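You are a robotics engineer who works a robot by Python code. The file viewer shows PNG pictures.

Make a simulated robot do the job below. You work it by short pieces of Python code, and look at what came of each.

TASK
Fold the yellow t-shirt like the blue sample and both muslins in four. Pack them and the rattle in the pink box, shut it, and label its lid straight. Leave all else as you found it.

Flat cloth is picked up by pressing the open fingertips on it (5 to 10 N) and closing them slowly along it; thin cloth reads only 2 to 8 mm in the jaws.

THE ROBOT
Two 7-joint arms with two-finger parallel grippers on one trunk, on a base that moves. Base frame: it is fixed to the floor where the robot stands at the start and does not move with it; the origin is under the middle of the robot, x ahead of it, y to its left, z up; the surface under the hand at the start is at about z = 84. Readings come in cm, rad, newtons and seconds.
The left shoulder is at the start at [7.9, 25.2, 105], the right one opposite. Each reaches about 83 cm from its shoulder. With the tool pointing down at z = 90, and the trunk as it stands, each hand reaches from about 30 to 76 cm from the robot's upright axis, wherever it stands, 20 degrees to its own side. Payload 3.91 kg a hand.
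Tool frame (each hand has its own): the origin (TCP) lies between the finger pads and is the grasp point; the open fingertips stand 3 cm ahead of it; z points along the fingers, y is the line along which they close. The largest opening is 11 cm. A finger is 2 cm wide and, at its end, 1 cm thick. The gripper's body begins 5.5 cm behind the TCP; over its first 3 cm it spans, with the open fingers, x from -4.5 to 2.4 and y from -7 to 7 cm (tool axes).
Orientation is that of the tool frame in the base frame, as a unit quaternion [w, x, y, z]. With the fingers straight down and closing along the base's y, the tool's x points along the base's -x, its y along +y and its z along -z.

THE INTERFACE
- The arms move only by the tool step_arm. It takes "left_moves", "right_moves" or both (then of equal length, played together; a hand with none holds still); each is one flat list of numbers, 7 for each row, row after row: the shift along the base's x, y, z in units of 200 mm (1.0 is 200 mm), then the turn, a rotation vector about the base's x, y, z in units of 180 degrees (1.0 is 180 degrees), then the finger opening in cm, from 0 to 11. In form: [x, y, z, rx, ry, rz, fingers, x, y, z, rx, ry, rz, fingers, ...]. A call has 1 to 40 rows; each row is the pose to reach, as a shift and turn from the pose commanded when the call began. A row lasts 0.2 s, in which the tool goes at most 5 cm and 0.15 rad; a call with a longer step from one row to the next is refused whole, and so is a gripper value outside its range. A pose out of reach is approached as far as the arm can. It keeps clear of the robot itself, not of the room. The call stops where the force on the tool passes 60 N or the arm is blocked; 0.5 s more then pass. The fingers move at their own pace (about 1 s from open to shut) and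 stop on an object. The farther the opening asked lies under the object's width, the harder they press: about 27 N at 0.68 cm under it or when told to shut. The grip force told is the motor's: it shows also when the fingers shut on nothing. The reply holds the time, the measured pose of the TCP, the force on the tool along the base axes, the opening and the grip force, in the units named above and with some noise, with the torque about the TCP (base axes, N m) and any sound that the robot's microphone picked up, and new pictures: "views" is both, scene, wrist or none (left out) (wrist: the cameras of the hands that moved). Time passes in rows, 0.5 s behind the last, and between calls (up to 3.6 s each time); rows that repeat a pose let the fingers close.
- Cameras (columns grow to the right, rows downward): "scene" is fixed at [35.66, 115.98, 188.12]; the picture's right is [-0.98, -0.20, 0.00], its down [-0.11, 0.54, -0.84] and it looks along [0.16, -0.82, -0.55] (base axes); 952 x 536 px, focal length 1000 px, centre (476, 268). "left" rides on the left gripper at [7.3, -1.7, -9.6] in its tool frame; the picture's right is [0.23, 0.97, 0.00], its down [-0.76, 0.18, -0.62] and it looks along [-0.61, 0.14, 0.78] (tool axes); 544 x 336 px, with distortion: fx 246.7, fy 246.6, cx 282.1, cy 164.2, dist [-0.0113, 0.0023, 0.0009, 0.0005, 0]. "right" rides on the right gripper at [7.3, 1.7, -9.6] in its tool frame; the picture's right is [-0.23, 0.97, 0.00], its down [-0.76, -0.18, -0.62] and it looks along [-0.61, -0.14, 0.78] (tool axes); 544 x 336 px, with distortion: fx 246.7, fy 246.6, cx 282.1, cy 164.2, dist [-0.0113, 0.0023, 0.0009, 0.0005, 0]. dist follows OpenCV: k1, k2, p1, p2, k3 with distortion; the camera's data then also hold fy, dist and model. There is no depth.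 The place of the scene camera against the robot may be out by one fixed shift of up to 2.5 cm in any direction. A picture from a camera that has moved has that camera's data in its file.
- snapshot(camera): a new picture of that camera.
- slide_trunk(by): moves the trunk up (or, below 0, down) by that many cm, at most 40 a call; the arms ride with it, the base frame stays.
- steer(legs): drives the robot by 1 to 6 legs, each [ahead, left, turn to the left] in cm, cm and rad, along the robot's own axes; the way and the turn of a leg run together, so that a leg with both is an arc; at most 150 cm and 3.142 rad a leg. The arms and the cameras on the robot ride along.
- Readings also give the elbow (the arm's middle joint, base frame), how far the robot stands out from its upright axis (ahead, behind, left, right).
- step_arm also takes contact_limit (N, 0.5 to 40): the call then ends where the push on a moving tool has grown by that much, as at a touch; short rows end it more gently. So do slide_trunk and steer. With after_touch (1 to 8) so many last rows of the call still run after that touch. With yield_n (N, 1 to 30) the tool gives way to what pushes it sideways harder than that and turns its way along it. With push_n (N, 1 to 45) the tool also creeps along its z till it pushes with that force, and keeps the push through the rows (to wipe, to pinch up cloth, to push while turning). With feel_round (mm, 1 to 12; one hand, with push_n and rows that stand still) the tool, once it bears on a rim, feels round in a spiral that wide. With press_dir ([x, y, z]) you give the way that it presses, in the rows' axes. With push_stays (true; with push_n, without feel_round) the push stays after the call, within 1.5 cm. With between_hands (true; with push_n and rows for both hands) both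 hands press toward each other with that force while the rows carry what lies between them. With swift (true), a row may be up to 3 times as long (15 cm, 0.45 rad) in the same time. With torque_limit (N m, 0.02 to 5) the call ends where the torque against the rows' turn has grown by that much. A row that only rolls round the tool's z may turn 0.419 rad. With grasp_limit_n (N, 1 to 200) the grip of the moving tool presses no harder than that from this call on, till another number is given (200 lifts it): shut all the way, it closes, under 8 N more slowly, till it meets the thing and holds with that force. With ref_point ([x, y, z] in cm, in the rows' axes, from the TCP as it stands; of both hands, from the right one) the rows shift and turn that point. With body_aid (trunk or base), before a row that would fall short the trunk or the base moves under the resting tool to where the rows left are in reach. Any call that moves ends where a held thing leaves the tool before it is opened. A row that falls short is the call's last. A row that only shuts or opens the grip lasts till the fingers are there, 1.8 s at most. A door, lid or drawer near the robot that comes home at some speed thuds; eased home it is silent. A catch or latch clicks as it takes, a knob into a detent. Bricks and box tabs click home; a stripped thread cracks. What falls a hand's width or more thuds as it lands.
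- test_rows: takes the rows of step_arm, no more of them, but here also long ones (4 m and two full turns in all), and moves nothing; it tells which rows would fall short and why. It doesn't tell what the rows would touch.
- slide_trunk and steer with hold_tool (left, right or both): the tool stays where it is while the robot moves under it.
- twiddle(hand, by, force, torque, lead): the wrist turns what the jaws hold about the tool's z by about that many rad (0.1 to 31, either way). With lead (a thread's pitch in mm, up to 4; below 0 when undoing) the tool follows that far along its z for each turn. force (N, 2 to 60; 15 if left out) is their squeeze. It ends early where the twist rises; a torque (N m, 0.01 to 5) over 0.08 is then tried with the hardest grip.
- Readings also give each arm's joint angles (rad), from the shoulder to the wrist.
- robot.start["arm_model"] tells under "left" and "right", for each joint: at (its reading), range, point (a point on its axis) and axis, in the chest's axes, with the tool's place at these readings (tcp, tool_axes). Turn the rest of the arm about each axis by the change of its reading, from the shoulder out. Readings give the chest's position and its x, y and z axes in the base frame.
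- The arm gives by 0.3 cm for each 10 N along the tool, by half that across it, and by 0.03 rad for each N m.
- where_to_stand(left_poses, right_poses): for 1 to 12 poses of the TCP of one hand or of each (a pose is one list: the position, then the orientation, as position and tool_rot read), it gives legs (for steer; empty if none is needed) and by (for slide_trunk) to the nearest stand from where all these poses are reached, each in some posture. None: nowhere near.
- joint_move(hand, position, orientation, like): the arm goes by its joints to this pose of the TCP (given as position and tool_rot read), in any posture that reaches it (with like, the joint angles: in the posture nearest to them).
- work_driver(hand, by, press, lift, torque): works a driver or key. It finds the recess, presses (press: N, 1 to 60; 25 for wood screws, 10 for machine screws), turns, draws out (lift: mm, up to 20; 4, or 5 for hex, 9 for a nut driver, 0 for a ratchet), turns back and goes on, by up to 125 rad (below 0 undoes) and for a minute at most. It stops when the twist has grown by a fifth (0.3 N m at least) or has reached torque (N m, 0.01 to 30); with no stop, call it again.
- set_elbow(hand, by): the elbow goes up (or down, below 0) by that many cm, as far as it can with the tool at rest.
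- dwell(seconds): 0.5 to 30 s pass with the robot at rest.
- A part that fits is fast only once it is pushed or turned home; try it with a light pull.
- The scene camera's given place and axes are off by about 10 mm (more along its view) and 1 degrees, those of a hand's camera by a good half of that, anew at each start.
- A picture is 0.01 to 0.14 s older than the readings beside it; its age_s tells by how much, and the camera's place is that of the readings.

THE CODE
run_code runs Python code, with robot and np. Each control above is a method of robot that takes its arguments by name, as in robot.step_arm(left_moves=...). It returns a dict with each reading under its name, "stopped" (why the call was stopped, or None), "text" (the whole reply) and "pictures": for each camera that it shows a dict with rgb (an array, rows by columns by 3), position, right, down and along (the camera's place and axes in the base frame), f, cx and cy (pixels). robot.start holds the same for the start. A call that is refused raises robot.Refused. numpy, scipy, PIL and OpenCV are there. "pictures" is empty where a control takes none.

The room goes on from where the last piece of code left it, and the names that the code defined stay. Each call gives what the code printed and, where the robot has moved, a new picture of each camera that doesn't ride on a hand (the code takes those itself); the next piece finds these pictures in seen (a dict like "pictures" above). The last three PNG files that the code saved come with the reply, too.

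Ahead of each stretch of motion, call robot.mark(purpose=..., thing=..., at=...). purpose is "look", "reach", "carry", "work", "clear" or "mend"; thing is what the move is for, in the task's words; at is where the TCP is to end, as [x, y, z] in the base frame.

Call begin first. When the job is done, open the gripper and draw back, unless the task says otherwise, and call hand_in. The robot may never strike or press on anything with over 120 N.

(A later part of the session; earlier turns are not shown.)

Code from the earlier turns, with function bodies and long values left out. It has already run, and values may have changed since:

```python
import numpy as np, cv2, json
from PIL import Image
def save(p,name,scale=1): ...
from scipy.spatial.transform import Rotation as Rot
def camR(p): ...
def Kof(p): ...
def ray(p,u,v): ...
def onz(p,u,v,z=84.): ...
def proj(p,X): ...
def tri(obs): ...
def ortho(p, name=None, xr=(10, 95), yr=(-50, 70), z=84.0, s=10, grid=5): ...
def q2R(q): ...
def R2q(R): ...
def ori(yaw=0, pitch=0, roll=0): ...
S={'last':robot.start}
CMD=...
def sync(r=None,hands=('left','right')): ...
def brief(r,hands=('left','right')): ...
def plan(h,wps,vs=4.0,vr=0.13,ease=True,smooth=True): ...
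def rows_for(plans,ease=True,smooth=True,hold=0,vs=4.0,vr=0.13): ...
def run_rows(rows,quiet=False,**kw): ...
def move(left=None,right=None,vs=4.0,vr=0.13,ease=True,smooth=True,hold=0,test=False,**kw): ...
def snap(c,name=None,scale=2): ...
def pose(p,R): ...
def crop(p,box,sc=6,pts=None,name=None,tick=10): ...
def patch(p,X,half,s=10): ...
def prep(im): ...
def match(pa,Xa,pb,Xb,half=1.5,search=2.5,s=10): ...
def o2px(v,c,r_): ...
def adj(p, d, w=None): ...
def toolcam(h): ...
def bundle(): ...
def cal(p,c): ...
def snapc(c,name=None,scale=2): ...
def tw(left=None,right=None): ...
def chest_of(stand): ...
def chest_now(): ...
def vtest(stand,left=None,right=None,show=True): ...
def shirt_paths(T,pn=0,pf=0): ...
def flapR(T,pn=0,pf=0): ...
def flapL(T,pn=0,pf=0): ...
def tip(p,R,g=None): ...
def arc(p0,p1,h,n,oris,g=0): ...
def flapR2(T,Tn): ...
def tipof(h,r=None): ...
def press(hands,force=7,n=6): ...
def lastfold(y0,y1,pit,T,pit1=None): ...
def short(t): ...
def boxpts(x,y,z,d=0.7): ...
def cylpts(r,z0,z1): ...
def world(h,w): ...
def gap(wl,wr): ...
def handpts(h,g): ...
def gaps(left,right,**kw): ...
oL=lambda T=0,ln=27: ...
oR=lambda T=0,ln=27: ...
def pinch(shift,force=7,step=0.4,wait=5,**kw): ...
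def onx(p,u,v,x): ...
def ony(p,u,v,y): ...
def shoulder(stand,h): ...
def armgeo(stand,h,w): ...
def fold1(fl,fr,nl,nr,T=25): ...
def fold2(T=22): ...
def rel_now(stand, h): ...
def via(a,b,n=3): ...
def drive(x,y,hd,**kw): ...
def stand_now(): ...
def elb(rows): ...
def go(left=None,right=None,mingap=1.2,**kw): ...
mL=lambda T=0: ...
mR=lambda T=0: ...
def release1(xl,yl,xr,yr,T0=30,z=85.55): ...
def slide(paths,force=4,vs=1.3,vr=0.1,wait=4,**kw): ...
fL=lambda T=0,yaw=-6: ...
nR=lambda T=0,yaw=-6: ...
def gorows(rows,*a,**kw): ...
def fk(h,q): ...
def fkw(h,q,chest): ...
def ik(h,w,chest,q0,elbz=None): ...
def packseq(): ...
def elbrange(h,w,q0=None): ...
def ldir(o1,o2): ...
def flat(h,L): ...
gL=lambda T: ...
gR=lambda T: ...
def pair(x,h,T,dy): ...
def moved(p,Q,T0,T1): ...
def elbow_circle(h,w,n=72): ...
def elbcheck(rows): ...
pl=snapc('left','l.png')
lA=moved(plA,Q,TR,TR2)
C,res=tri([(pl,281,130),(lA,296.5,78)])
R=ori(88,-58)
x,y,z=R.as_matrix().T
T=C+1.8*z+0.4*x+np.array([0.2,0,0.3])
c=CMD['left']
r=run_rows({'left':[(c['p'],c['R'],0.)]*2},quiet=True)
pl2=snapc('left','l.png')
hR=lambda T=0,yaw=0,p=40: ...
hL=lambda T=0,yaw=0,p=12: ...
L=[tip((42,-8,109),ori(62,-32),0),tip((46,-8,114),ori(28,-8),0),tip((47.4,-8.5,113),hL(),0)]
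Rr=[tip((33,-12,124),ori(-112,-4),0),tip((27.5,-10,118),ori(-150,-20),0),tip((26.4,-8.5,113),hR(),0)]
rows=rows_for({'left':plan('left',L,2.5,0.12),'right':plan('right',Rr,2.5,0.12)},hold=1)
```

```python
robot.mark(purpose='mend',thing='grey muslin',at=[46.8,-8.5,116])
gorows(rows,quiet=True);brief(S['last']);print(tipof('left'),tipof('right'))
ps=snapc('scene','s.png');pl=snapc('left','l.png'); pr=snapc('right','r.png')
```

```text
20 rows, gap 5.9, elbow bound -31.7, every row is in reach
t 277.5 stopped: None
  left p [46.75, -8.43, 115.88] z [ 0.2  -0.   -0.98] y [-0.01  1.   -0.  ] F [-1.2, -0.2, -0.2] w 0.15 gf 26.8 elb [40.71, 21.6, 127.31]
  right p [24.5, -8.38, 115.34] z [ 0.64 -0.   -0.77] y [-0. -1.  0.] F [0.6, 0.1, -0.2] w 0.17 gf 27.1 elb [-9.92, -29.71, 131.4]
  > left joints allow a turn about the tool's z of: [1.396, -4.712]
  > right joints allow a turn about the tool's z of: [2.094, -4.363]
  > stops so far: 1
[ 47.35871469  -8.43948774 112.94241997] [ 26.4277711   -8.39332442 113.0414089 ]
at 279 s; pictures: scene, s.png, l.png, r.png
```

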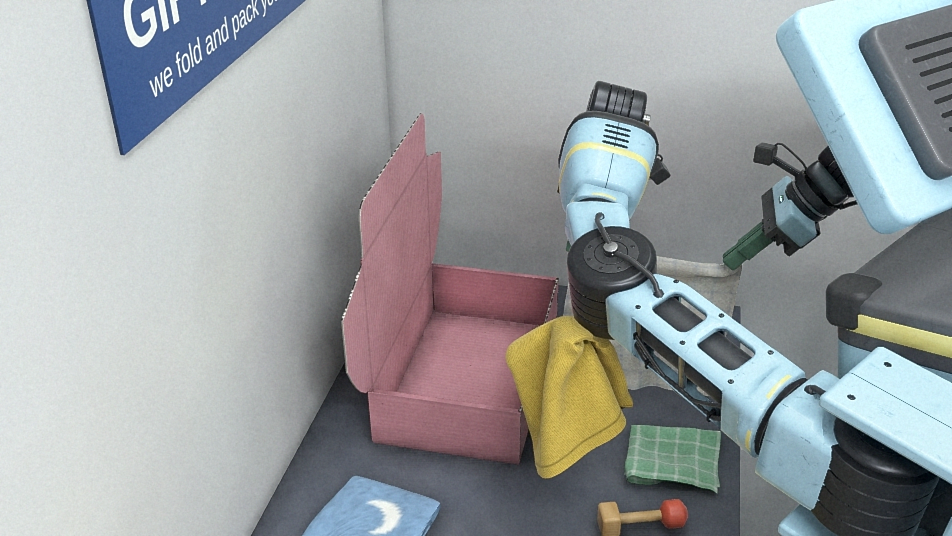

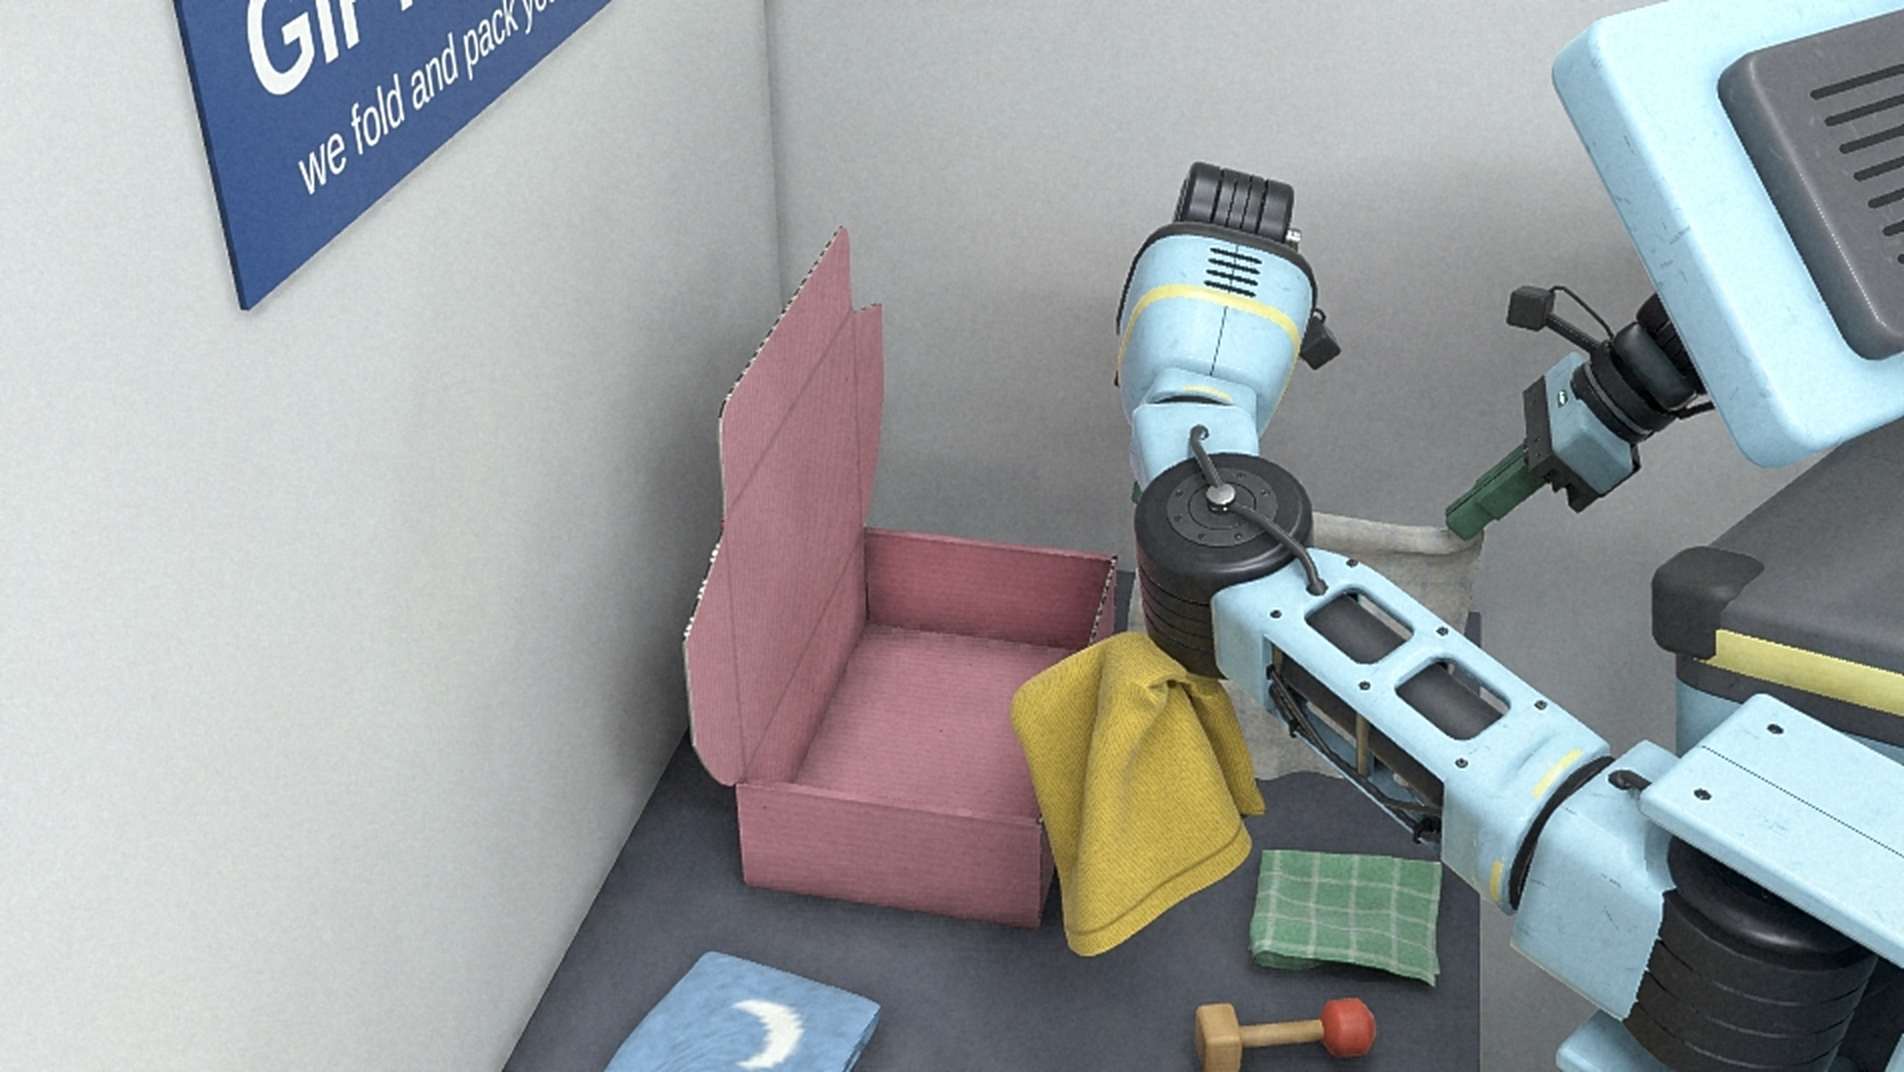

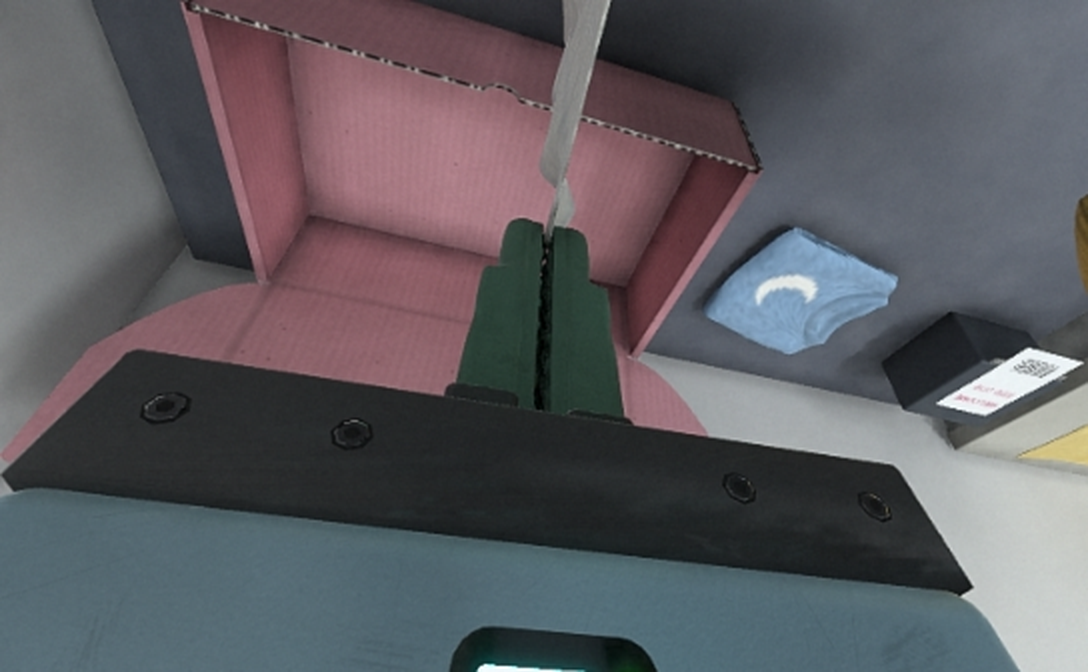

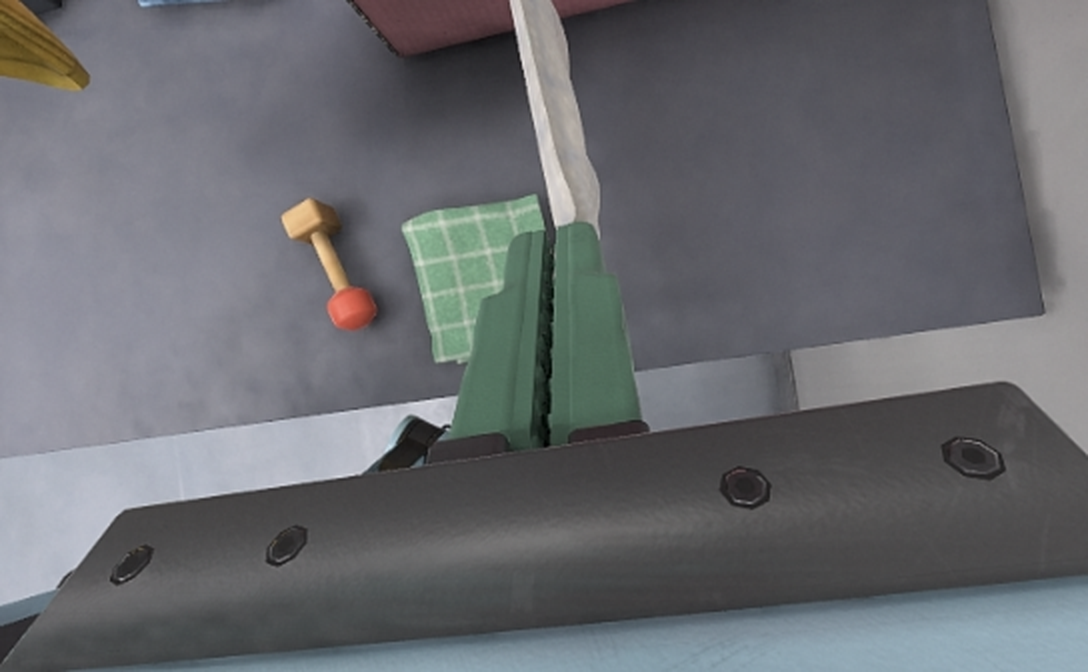

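```python
ps=snapc('scene');crop(ps,(490,230,680,490),4,name='c.png')
print(S['last']['left_elbow'],proj(ps,S['last']['left_elbow']))
for y in(24,27,30):print(y,[np.round(ony(ps,u,v,y),1).tolist() for u,v in[(585,338),(506,352),(543,478),(625,425),(632,405)]])
print(tri([(ps,543,478),(pr,44,40)]))
```

```text
[40.71, 21.6, 127.31] [[612.4235134  283.65644644]]
24 [[43.3, 24.0, 121.3], [52.3, 24.0, 118.1], [47.5, 24.0, 99.0], [38.0, 24.0, 109.2], [37.4, 24.0, 112.3]]
27 [[43.1, 27.0, 123.5], [51.8, 27.0, 120.4], [47.2, 27.0, 101.9], [38.0, 27.0, 111.8], [37.4, 27.0, 114.8]]
30 [[42.9, 30.0, 125.7], [51.3, 30.0, 122.8], [46.9, 30.0, 104.9], [37.9, 30.0, 114.4], [37.4, 30.0, 117.3]]
(array([47.74334243, 23.49043328, 98.59339218]), [array([-1.1, -0.8]), array([0.4, 1.3])])
at 283 s; pictures: c.png
```

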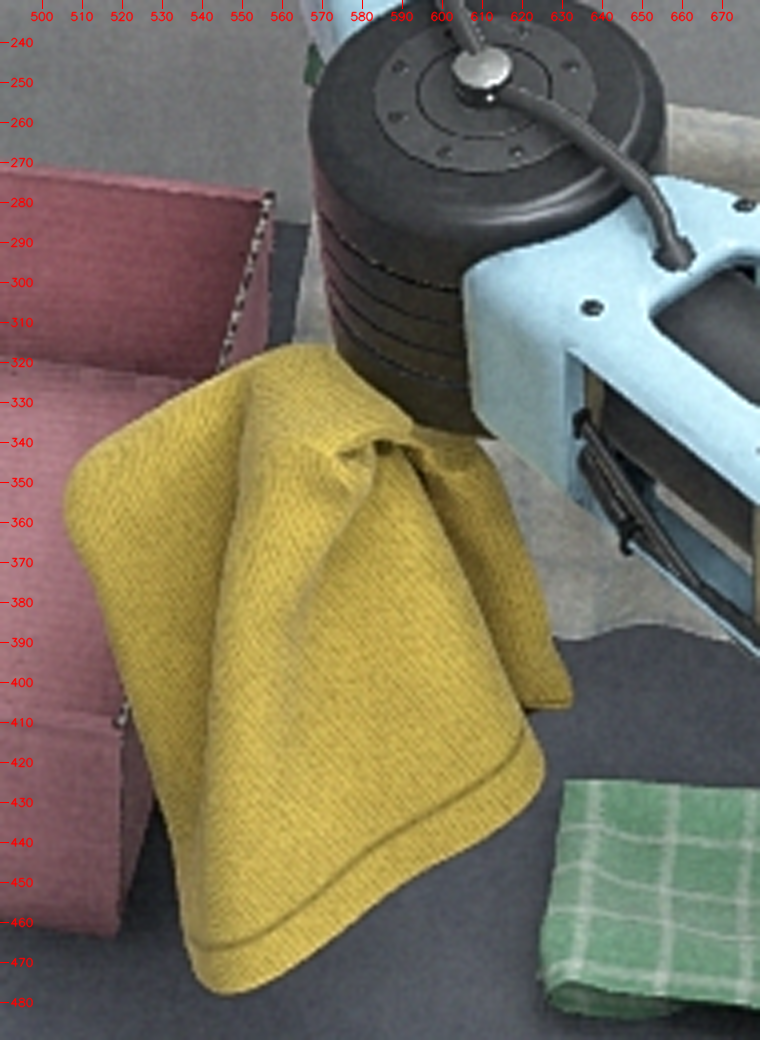

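```python
print('near side',np.round(ony(ps,741,270,-8.5),1),np.round(ony(ps,736,300,-8.5),1),'bottom',np.round(ony(ps,635,389,-8.5),1),np.round(ony(ps,660,387,-8.5),1),'far side',np.round(ony(ps,565,305,-8.5),1),'top',np.round(ony(ps,660,257,-8.5),1),np.round(ony(ps,720,263,-8.5),1))
Z0=84.25+0.1
prof=[(-8.0,24.6,0),(-9.6,22.4,0),(-12.2,20,-3),(-15.0,17,-6),(-17.4,14,-9),(-18.4,11.3,-13),(-17.4,8.7,-19),(-15.2,6.3,-26),(-12.8,4.4,-32)]
xl,xr_=47.3,26.4
L=[tip((xl,y,Z0+h),hL(T),0) for y,h,T in prof]
Rr=[tip((xr_,y,Z0+h),hR(T),0) for y,h,T in prof]
L2=L+[tip((xl,-9.5,Z0+1.9),hL(-40),0)];R2=Rr+[tip((xr_,-9.5,Z0+1.9),hR(-40),0)]
rows=rows_for({'left':plan('left',L2,1.8,0.1),'right':plan('right',R2,1.8,0.1)})
elbcheck(rows);gorows(rows,dry=True)
P=world('right',R2[-1]);m=P[:,0]>21;print('lowest right pt over table',P[m][P[m][:,2].argmin()],'overall',P[P[:,2].argmin()]); m=(P[:,0]>22.5)&(P[:,1]>-5);print(P[m][:,2].min() if m.any() else None)
```

```text
near side [ 24.   -8.5 111.9] [ 24.1  -8.5 106.8] bottom [37.2 -8.5 88.5] [33.5 -8.5 89.4] far side [ 48.7  -8.5 103.1] top [ 35.4  -8.5 112.9] [ 27.   -8.5 112.8]
left 
  0: low 117 up 141 j5 -0.57 j6 1.19 j7 -1.80 e0.0 d59
  3: low 115 up 138 j5 -0.63 j6 1.14 j7 -1.76 e0.0 d60
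  6: low 115 up 133 j5 -0.66 j6 1.11 j7 -1.76 e0.0 d62
  9: low 118 up 126 j5 -0.74 j6 1.12 j7 -1.80 e0.0 d64
  11: low 117 up 123 j5 -0.88 j6 1.05 j7 -1.78 e0.0 d64
  14: low 106 up 127 j5 -0.92 j6 0.55 j7 -1.51 e0.0 d60
  17: low 100 up 128 j5 -1.72 j6 0.27 j7 -0.76 e0.0 d55
  20: low 96 up 126 j5 -2.77 j6 0.30 j7 0.19 e0.0 d52
right 
  0: low 99 up 149 j5 -2.11 j6 0.44 j7 1.50 e0.0 d28
  3: low 95 up 145 j5 -2.39 j6 0.53 j7 1.64 e0.0 d28
  6: low 94 up 140 j5 -2.49 j6 0.61 j7 1.51 e0.0 d30
  9: low 93 up 136 j5 -2.63 j6 0.65 j7 1.44 e0.0 d32
  11: low 92 up 133 j5 -2.76 j6 0.72 j7 1.46 e0.0 d33
  14: low 91 up 124 j5 -2.86 j6 1.08 j7 1.27 e0.5 d33
  17: low 91 up 127 j5 -2.86 j6 1.32 j7 1.68 e1.2 d34
  20: low 91 up 123 j5 -2.86 j6 1.54 j7 1.69 e0.4 d36
21 rows, gap 8.3, elbow bound -32.0, left: row 11 (row 11: the arm would meet the robot's body; short by 0.4 cm and 0.0 rad; another posture of the arm reaches the last pose; with body_aid the robot looks for a place from which the rows are in reach)
right: row 16, 17, 18, 19, 20, 21 (row 16: joint 5 at its end; short by 1.8 cm and 0.07 rad; another posture of the arm reaches the last pose; with body_aid the robot looks for a place from which the rows are in reach)
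NOT MOVED
lowest right pt over table [25.63395556 -9.14713147 85.11480851] overall [25.63395556 -9.14713147 85.11480851]
88.88444220542314
at 287 s; pictures: scene
```

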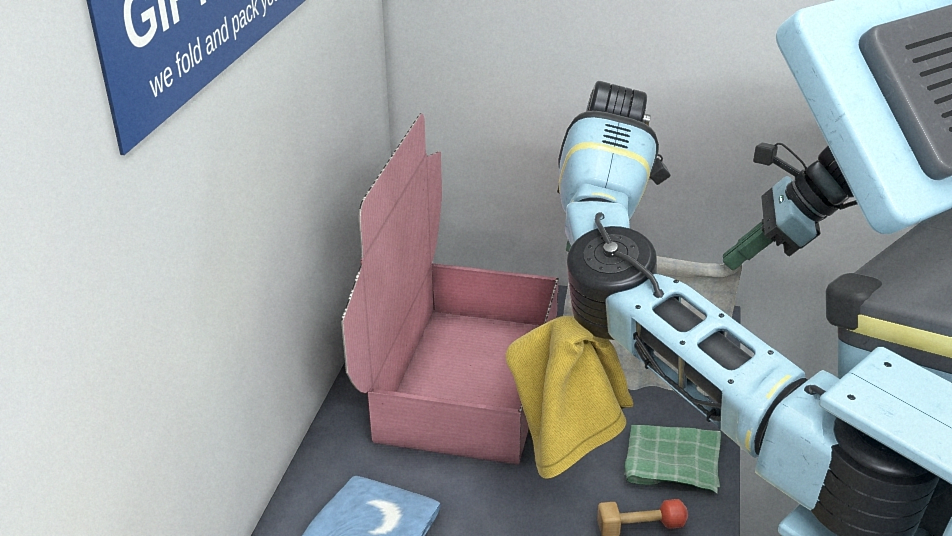

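```python
prof=[(-8.0,24.6,-1,0,39),(-9.6,22.4,-4,0,37),(-12.2,20,-9,-1,35),(-15.0,17,-14,-2,33),(-17.4,14,-18,-4,31),(-18.4,11.3,-21,-6,29),(-17.4,8.7,-24,-9,27),(-15.2,6.3,-27,-12,26),(-12.8,4.4,-30,-15,25)]
L=[tip((xl,y,Z0+h),hL(T),0) for y,h,T,Tr,p in prof]
Rr=[tip((xr_,y,Z0+h),hR(Tr,0,p),0) for y,h,T,Tr,p in prof]
L2=L+[tip((xl,-9.5,Z0+1.9),hL(-33),0)];R2=Rr+[tip((xr_,-9.5,Z0+1.9),hR(-18,0,25),0)]
rows=rows_for({'left':plan('left',L2,1.8,0.1),'right':plan('right',R2,1.8,0.1)})
elbcheck(rows);gorows(rows,dry=True)
```

```text
left 
  0: low 117 up 141 j5 -0.56 j6 1.19 j7 -1.80 e0.0 d59
  3: low 113 up 139 j5 -0.62 j6 1.04 j7 -1.73 e0.0 d58
  6: low 112 up 136 j5 -0.66 j6 0.90 j7 -1.69 e0.0 d59
  9: low 112 up 132 j5 -0.71 j6 0.79 j7 -1.67 e0.0 d61
  11: low 111 up 129 j5 -0.75 j6 0.72 j7 -1.65 e0.0 d61
  14: low 105 up 128 j5 -0.97 j6 0.48 j7 -1.45 e0.0 d59
  17: low 100 up 128 j5 -1.52 j6 0.30 j7 -0.94 e0.0 d56
  20: low 97 up 127 j5 -2.17 j6 0.28 j7 -0.37 e0.0 d53
right 
  0: low 99 up 149 j5 -2.10 j6 0.44 j7 1.49 e0.0 d28
  3: low 96 up 145 j5 -2.27 j6 0.50 j7 1.56 e0.0 d29
  6: low 95 up 141 j5 -2.20 j6 0.53 j7 1.32 e0.0 d31
  9: low 94 up 138 j5 -2.20 j6 0.55 j7 1.18 e0.0 d34
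  11: low 93 up 136 j5 -2.24 j6 0.57 j7 1.16 e0.0 d36
  14: low 92 up 134 j5 -2.40 j6 0.68 j7 1.36 e0.0 d36
  17: low 91 up 132 j5 -2.50 j6 0.84 j7 1.58 e0.0 d36
  20: low 91 up 130 j5 -2.53 j6 0.96 j7 1.72 e0.0 d36
21 rows, gap 4.1, elbow bound -32.0, every row is in reach
NOT MOVED
at 291 s; pictures: scene
```

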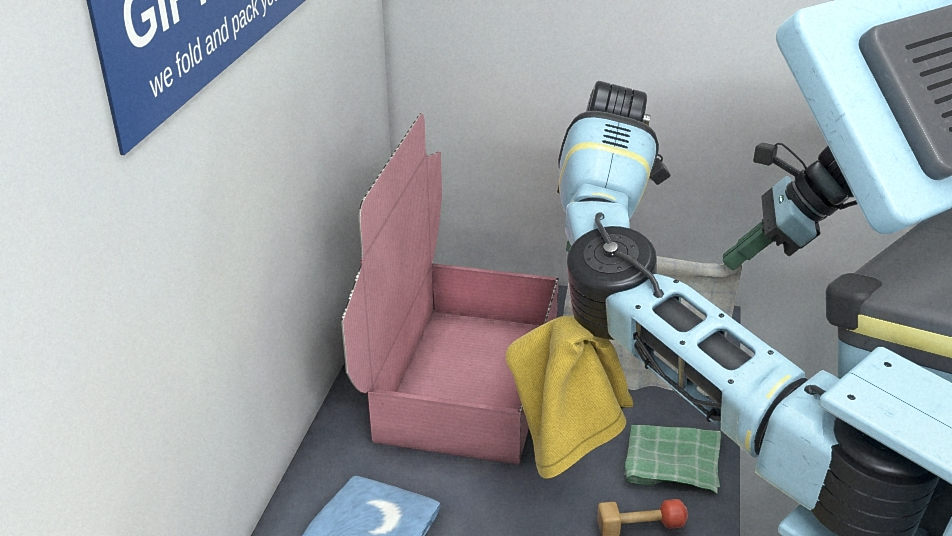

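```python
prof=[(-7.8,25.2,-1,0,39),(-9.6,23.3,-4,0,37),(-12.2,20.9,-9,-1,35),(-15.0,17.8,-14,-2,33),(-17.4,14.6,-18,-4,31),(-18.4,11.6,-21,-6,29),(-17.2,8.9,-24,-9,27),(-14.8,6.5,-27,-12,26),(-12.2,4.5,-30,-15,25)]
L=[tip((xl,y,Z0+h),hL(T),0) for y,h,T,Tr,p in prof]
Rr=[tip((xr_,y,Z0+h),hR(Tr,0,p),0) for y,h,T,Tr,p in prof]
robot.mark(purpose='work',thing='grey muslin',at=[float(v) for v in L[-1][0]])
go(left=L,right=Rr,vs=1.7,vr=0.1,quiet=True);brief(S['last']);print(tipof('left'),tipof('right'))
ps=snapc('scene','s.png'); pl=snapc('left','l.png'); pr=snapc('right','r.png')
```

```text
20 rows, gap 4.1, elbow bound -32.0, every row is in reach
t 295.2 stopped: None
  left p [46.58, -10.67, 91.35] z [ 0.21 -0.48 -0.85] y [-0.01  0.87 -0.5 ] F [-1.9, -0.6, -0.4] w 0.15 gf 26.7 elb [42.99, 29.21, 110.99]
  right p [25.17, -11.37, 91.51] z [ 0.42 -0.24 -0.87] y [-0.   -0.96  0.26] F [2.1, -0.1, 0.2] w 0.17 gf 27.1 elb [-1.5, -28.32, 120.22]
  > left joints allow a turn about the tool's z of: [1.92, -4.712]
  > right joints allow a turn about the tool's z of: [2.793, -4.538]
  > stops so far: 1
[ 47.20284506 -12.12313504  88.80039952] [ 26.43937567 -12.08824987  88.88839696]
at 296 s; pictures: scene, s.png, l.png, r.png
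```

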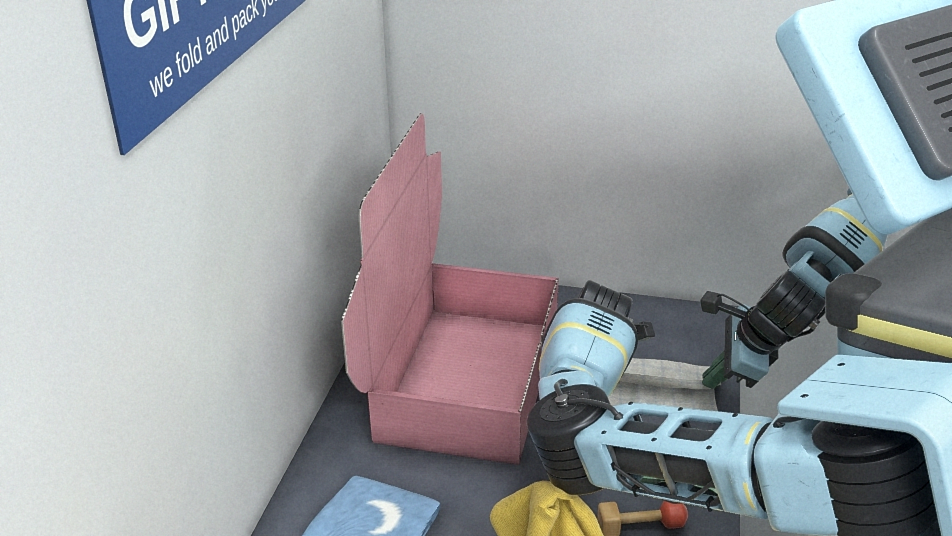

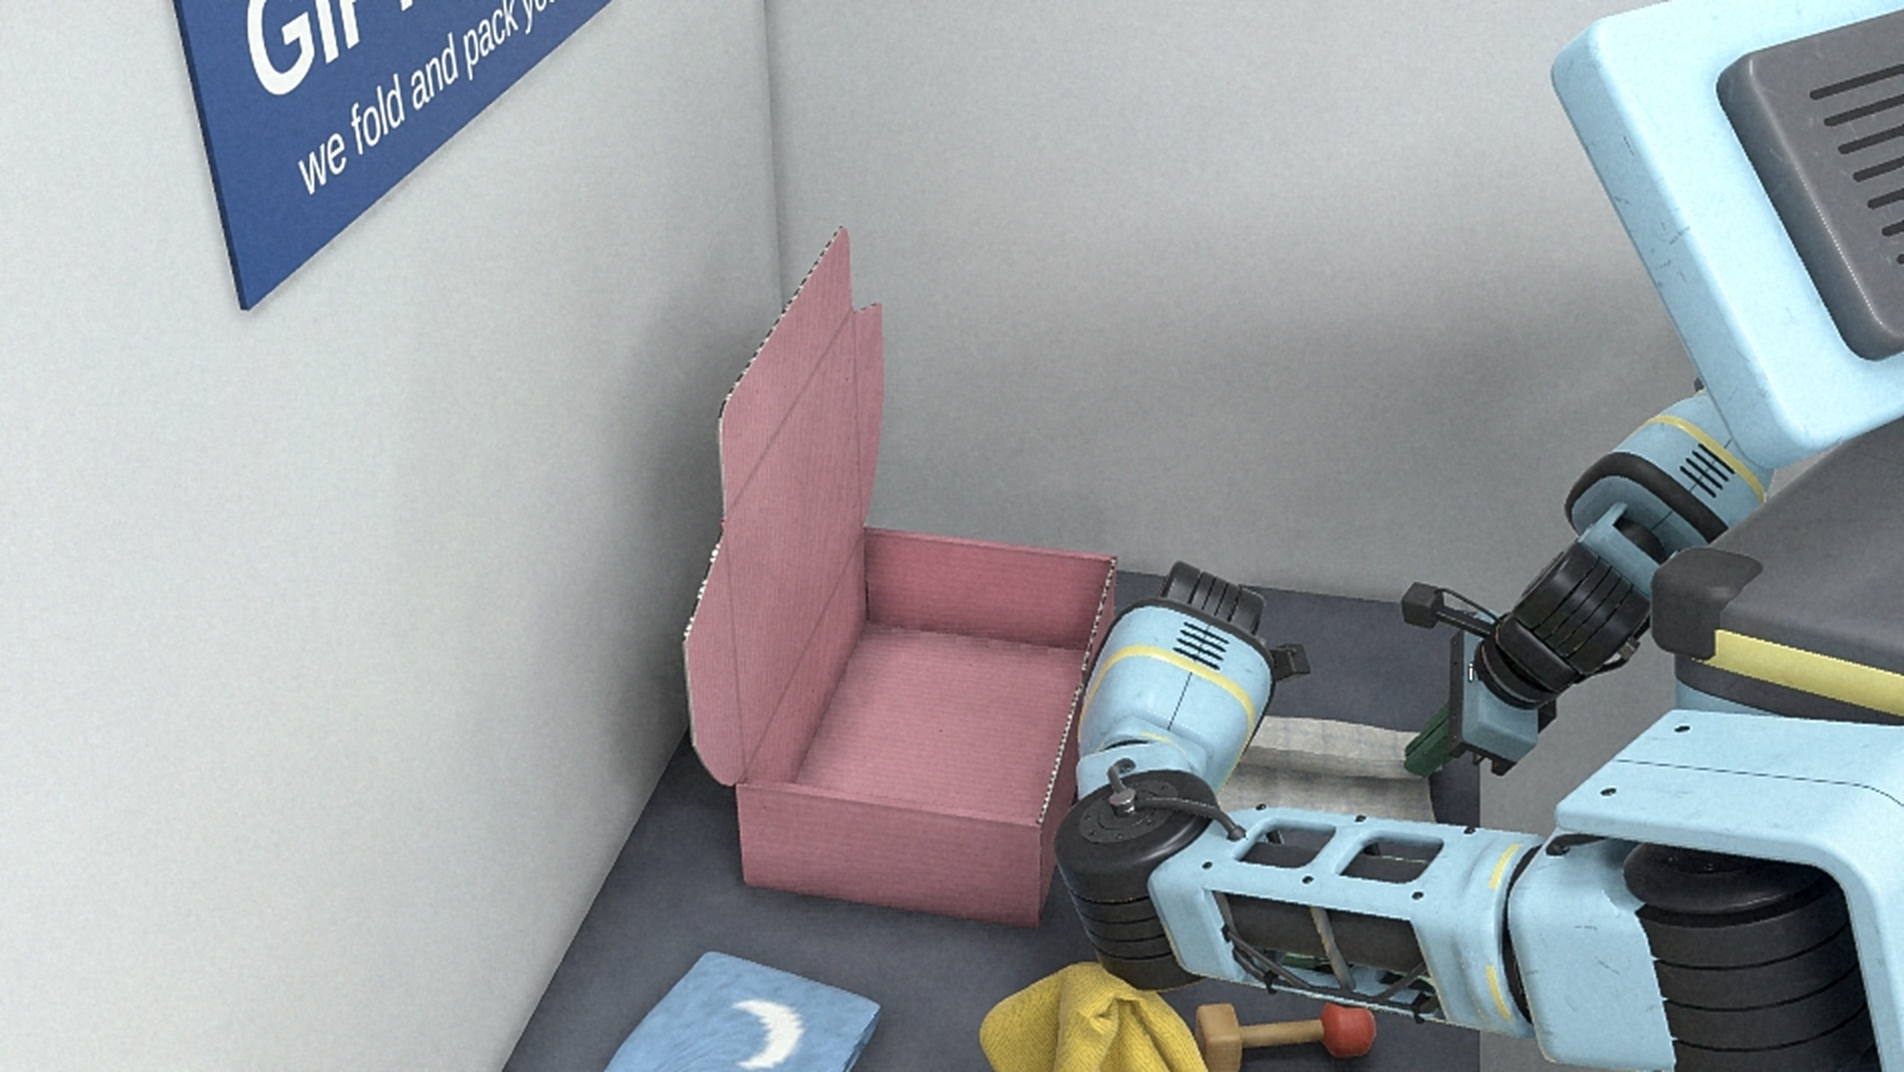

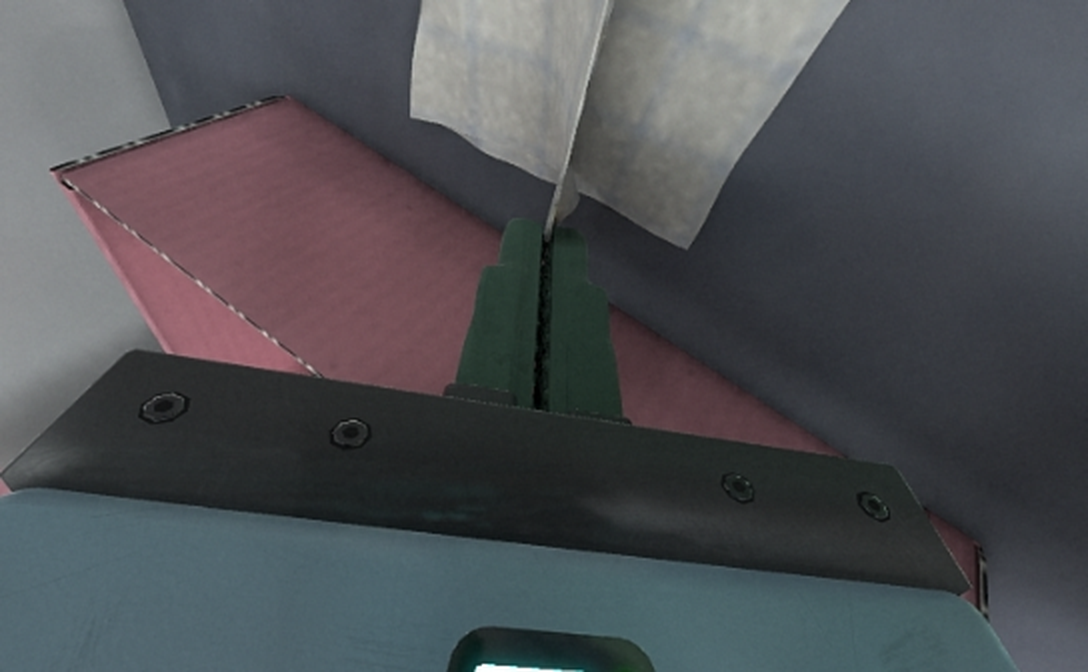

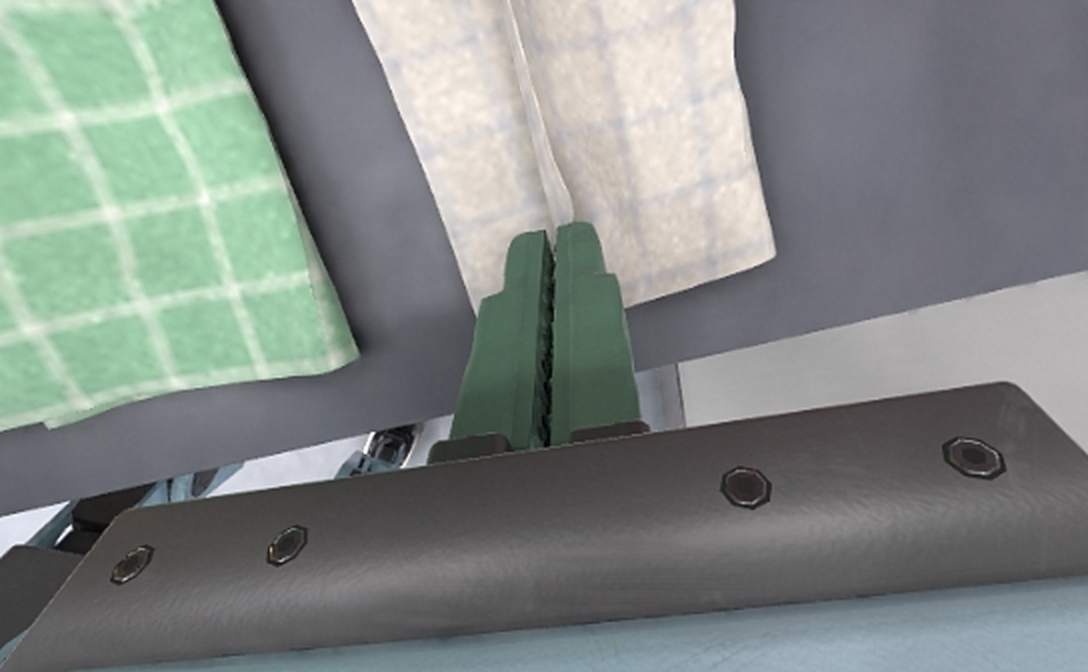

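```python
print('far corner',onz(pl,344,124,84.35),'edge',onz(pl,424,0,84.35),'fold',onz(pl,205,58,85),onz(pl,211,0,85))
print('near edge',onz(pr,238,158,84.35),onz(pr,177,0,84.35),'fold',onz(pr,388,129,85),onz(pr,368,0,85),'side',onz(pr,312,154,85))
```

```text
far corner [47.6522975  -8.81835834 84.35      ] edge [39.67723906 -8.4971187  84.35      ] fold [ 48.48057535 -20.98284727  85.        ] [ 44.09472226 -20.47870271  85.        ]
near edge [24.69723246 -9.27513127 84.35      ] [35.63228315 -7.94094093 84.35      ] fold [ 24.35893618 -20.94302224  85.        ] [ 33.55786492 -20.60564647  85.        ] side [ 23.82699366 -14.67065209  85.        ]
at 296 s; pictures: none, as the robot has not moved
```

```python
RL_=hL(-33);RR_=hR(-18,0,25)
tl=np.array([47.1,-9.7,Z0+1.7]);tr=np.array([26.4,-9.8,Z0+1.7])
go(left=[tip(tl,RL_,0)],right=[tip(tr,RR_,0)],vs=1.3,quiet=True)
robot.mark(purpose='clear',thing='grey muslin',at=[45,-4,97])
rows={}
for h,t,R in(('left',tl,RL_),('right',tr,RR_)):
    zz=R.apply([0,0,1])
    rows[h]=[tip(t,R,1.4)]*2+[tip(t-zz*d+np.array([0,v,u]),R,g) for d,u,v,g in[(0.6,0,0.1,1.8),(1.6,0.1,0.4,2.2),(3,0.3,0.7,2.6),(4.8,0.9,0.9,3),(6.5,2.0,1,3.4),(7.5,3.5,1,3.8)]]
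gorows(rows,quiet=True);brief(S['last'])
ps=snapc('scene','s.png'); pl=snapc('left'); pr=snapc('right')
Image.fromarray(np.hstack([pl['rgb'],pr['rgb']])).resize((1904,588)).save('l.png')
ims=[ortho(p,None,(20,55),(-28,0),84.6,20,2.5) for p in(ps,pl,pr)]
Image.fromarray(np.hstack(ims)).save('c.png')
```

```text
5 rows, gap 4.0, elbow bound -29.7, every row is in reach
8 rows, gap 4.0, elbow bound -28.8, every row is in reach
t 300.8 stopped: None
  left p [44.95, -3.1, 98.18] z [ 0.21 -0.53 -0.82] y [-0.    0.84 -0.55] F [0.0, -0.6, -0.5] w 3.77 gf 0.1 elb [46.79, 37.41, 112.79]
  right p [21.88, -5.84, 98.59] z [ 0.42 -0.28 -0.86] y [-0.   -0.95  0.31] F [0.0, 0.3, 0.3] w 3.77 gf 0.0 elb [1.0, -27.48, 122.79]
  > left joints allow a turn about the tool's z of: [2.793, -4.887]
  > right joints allow a turn about the tool's z of: [2.618, -4.887]
  > stops so far: 1
at 302 s; pictures: scene, s.png, l.png, c.png
```

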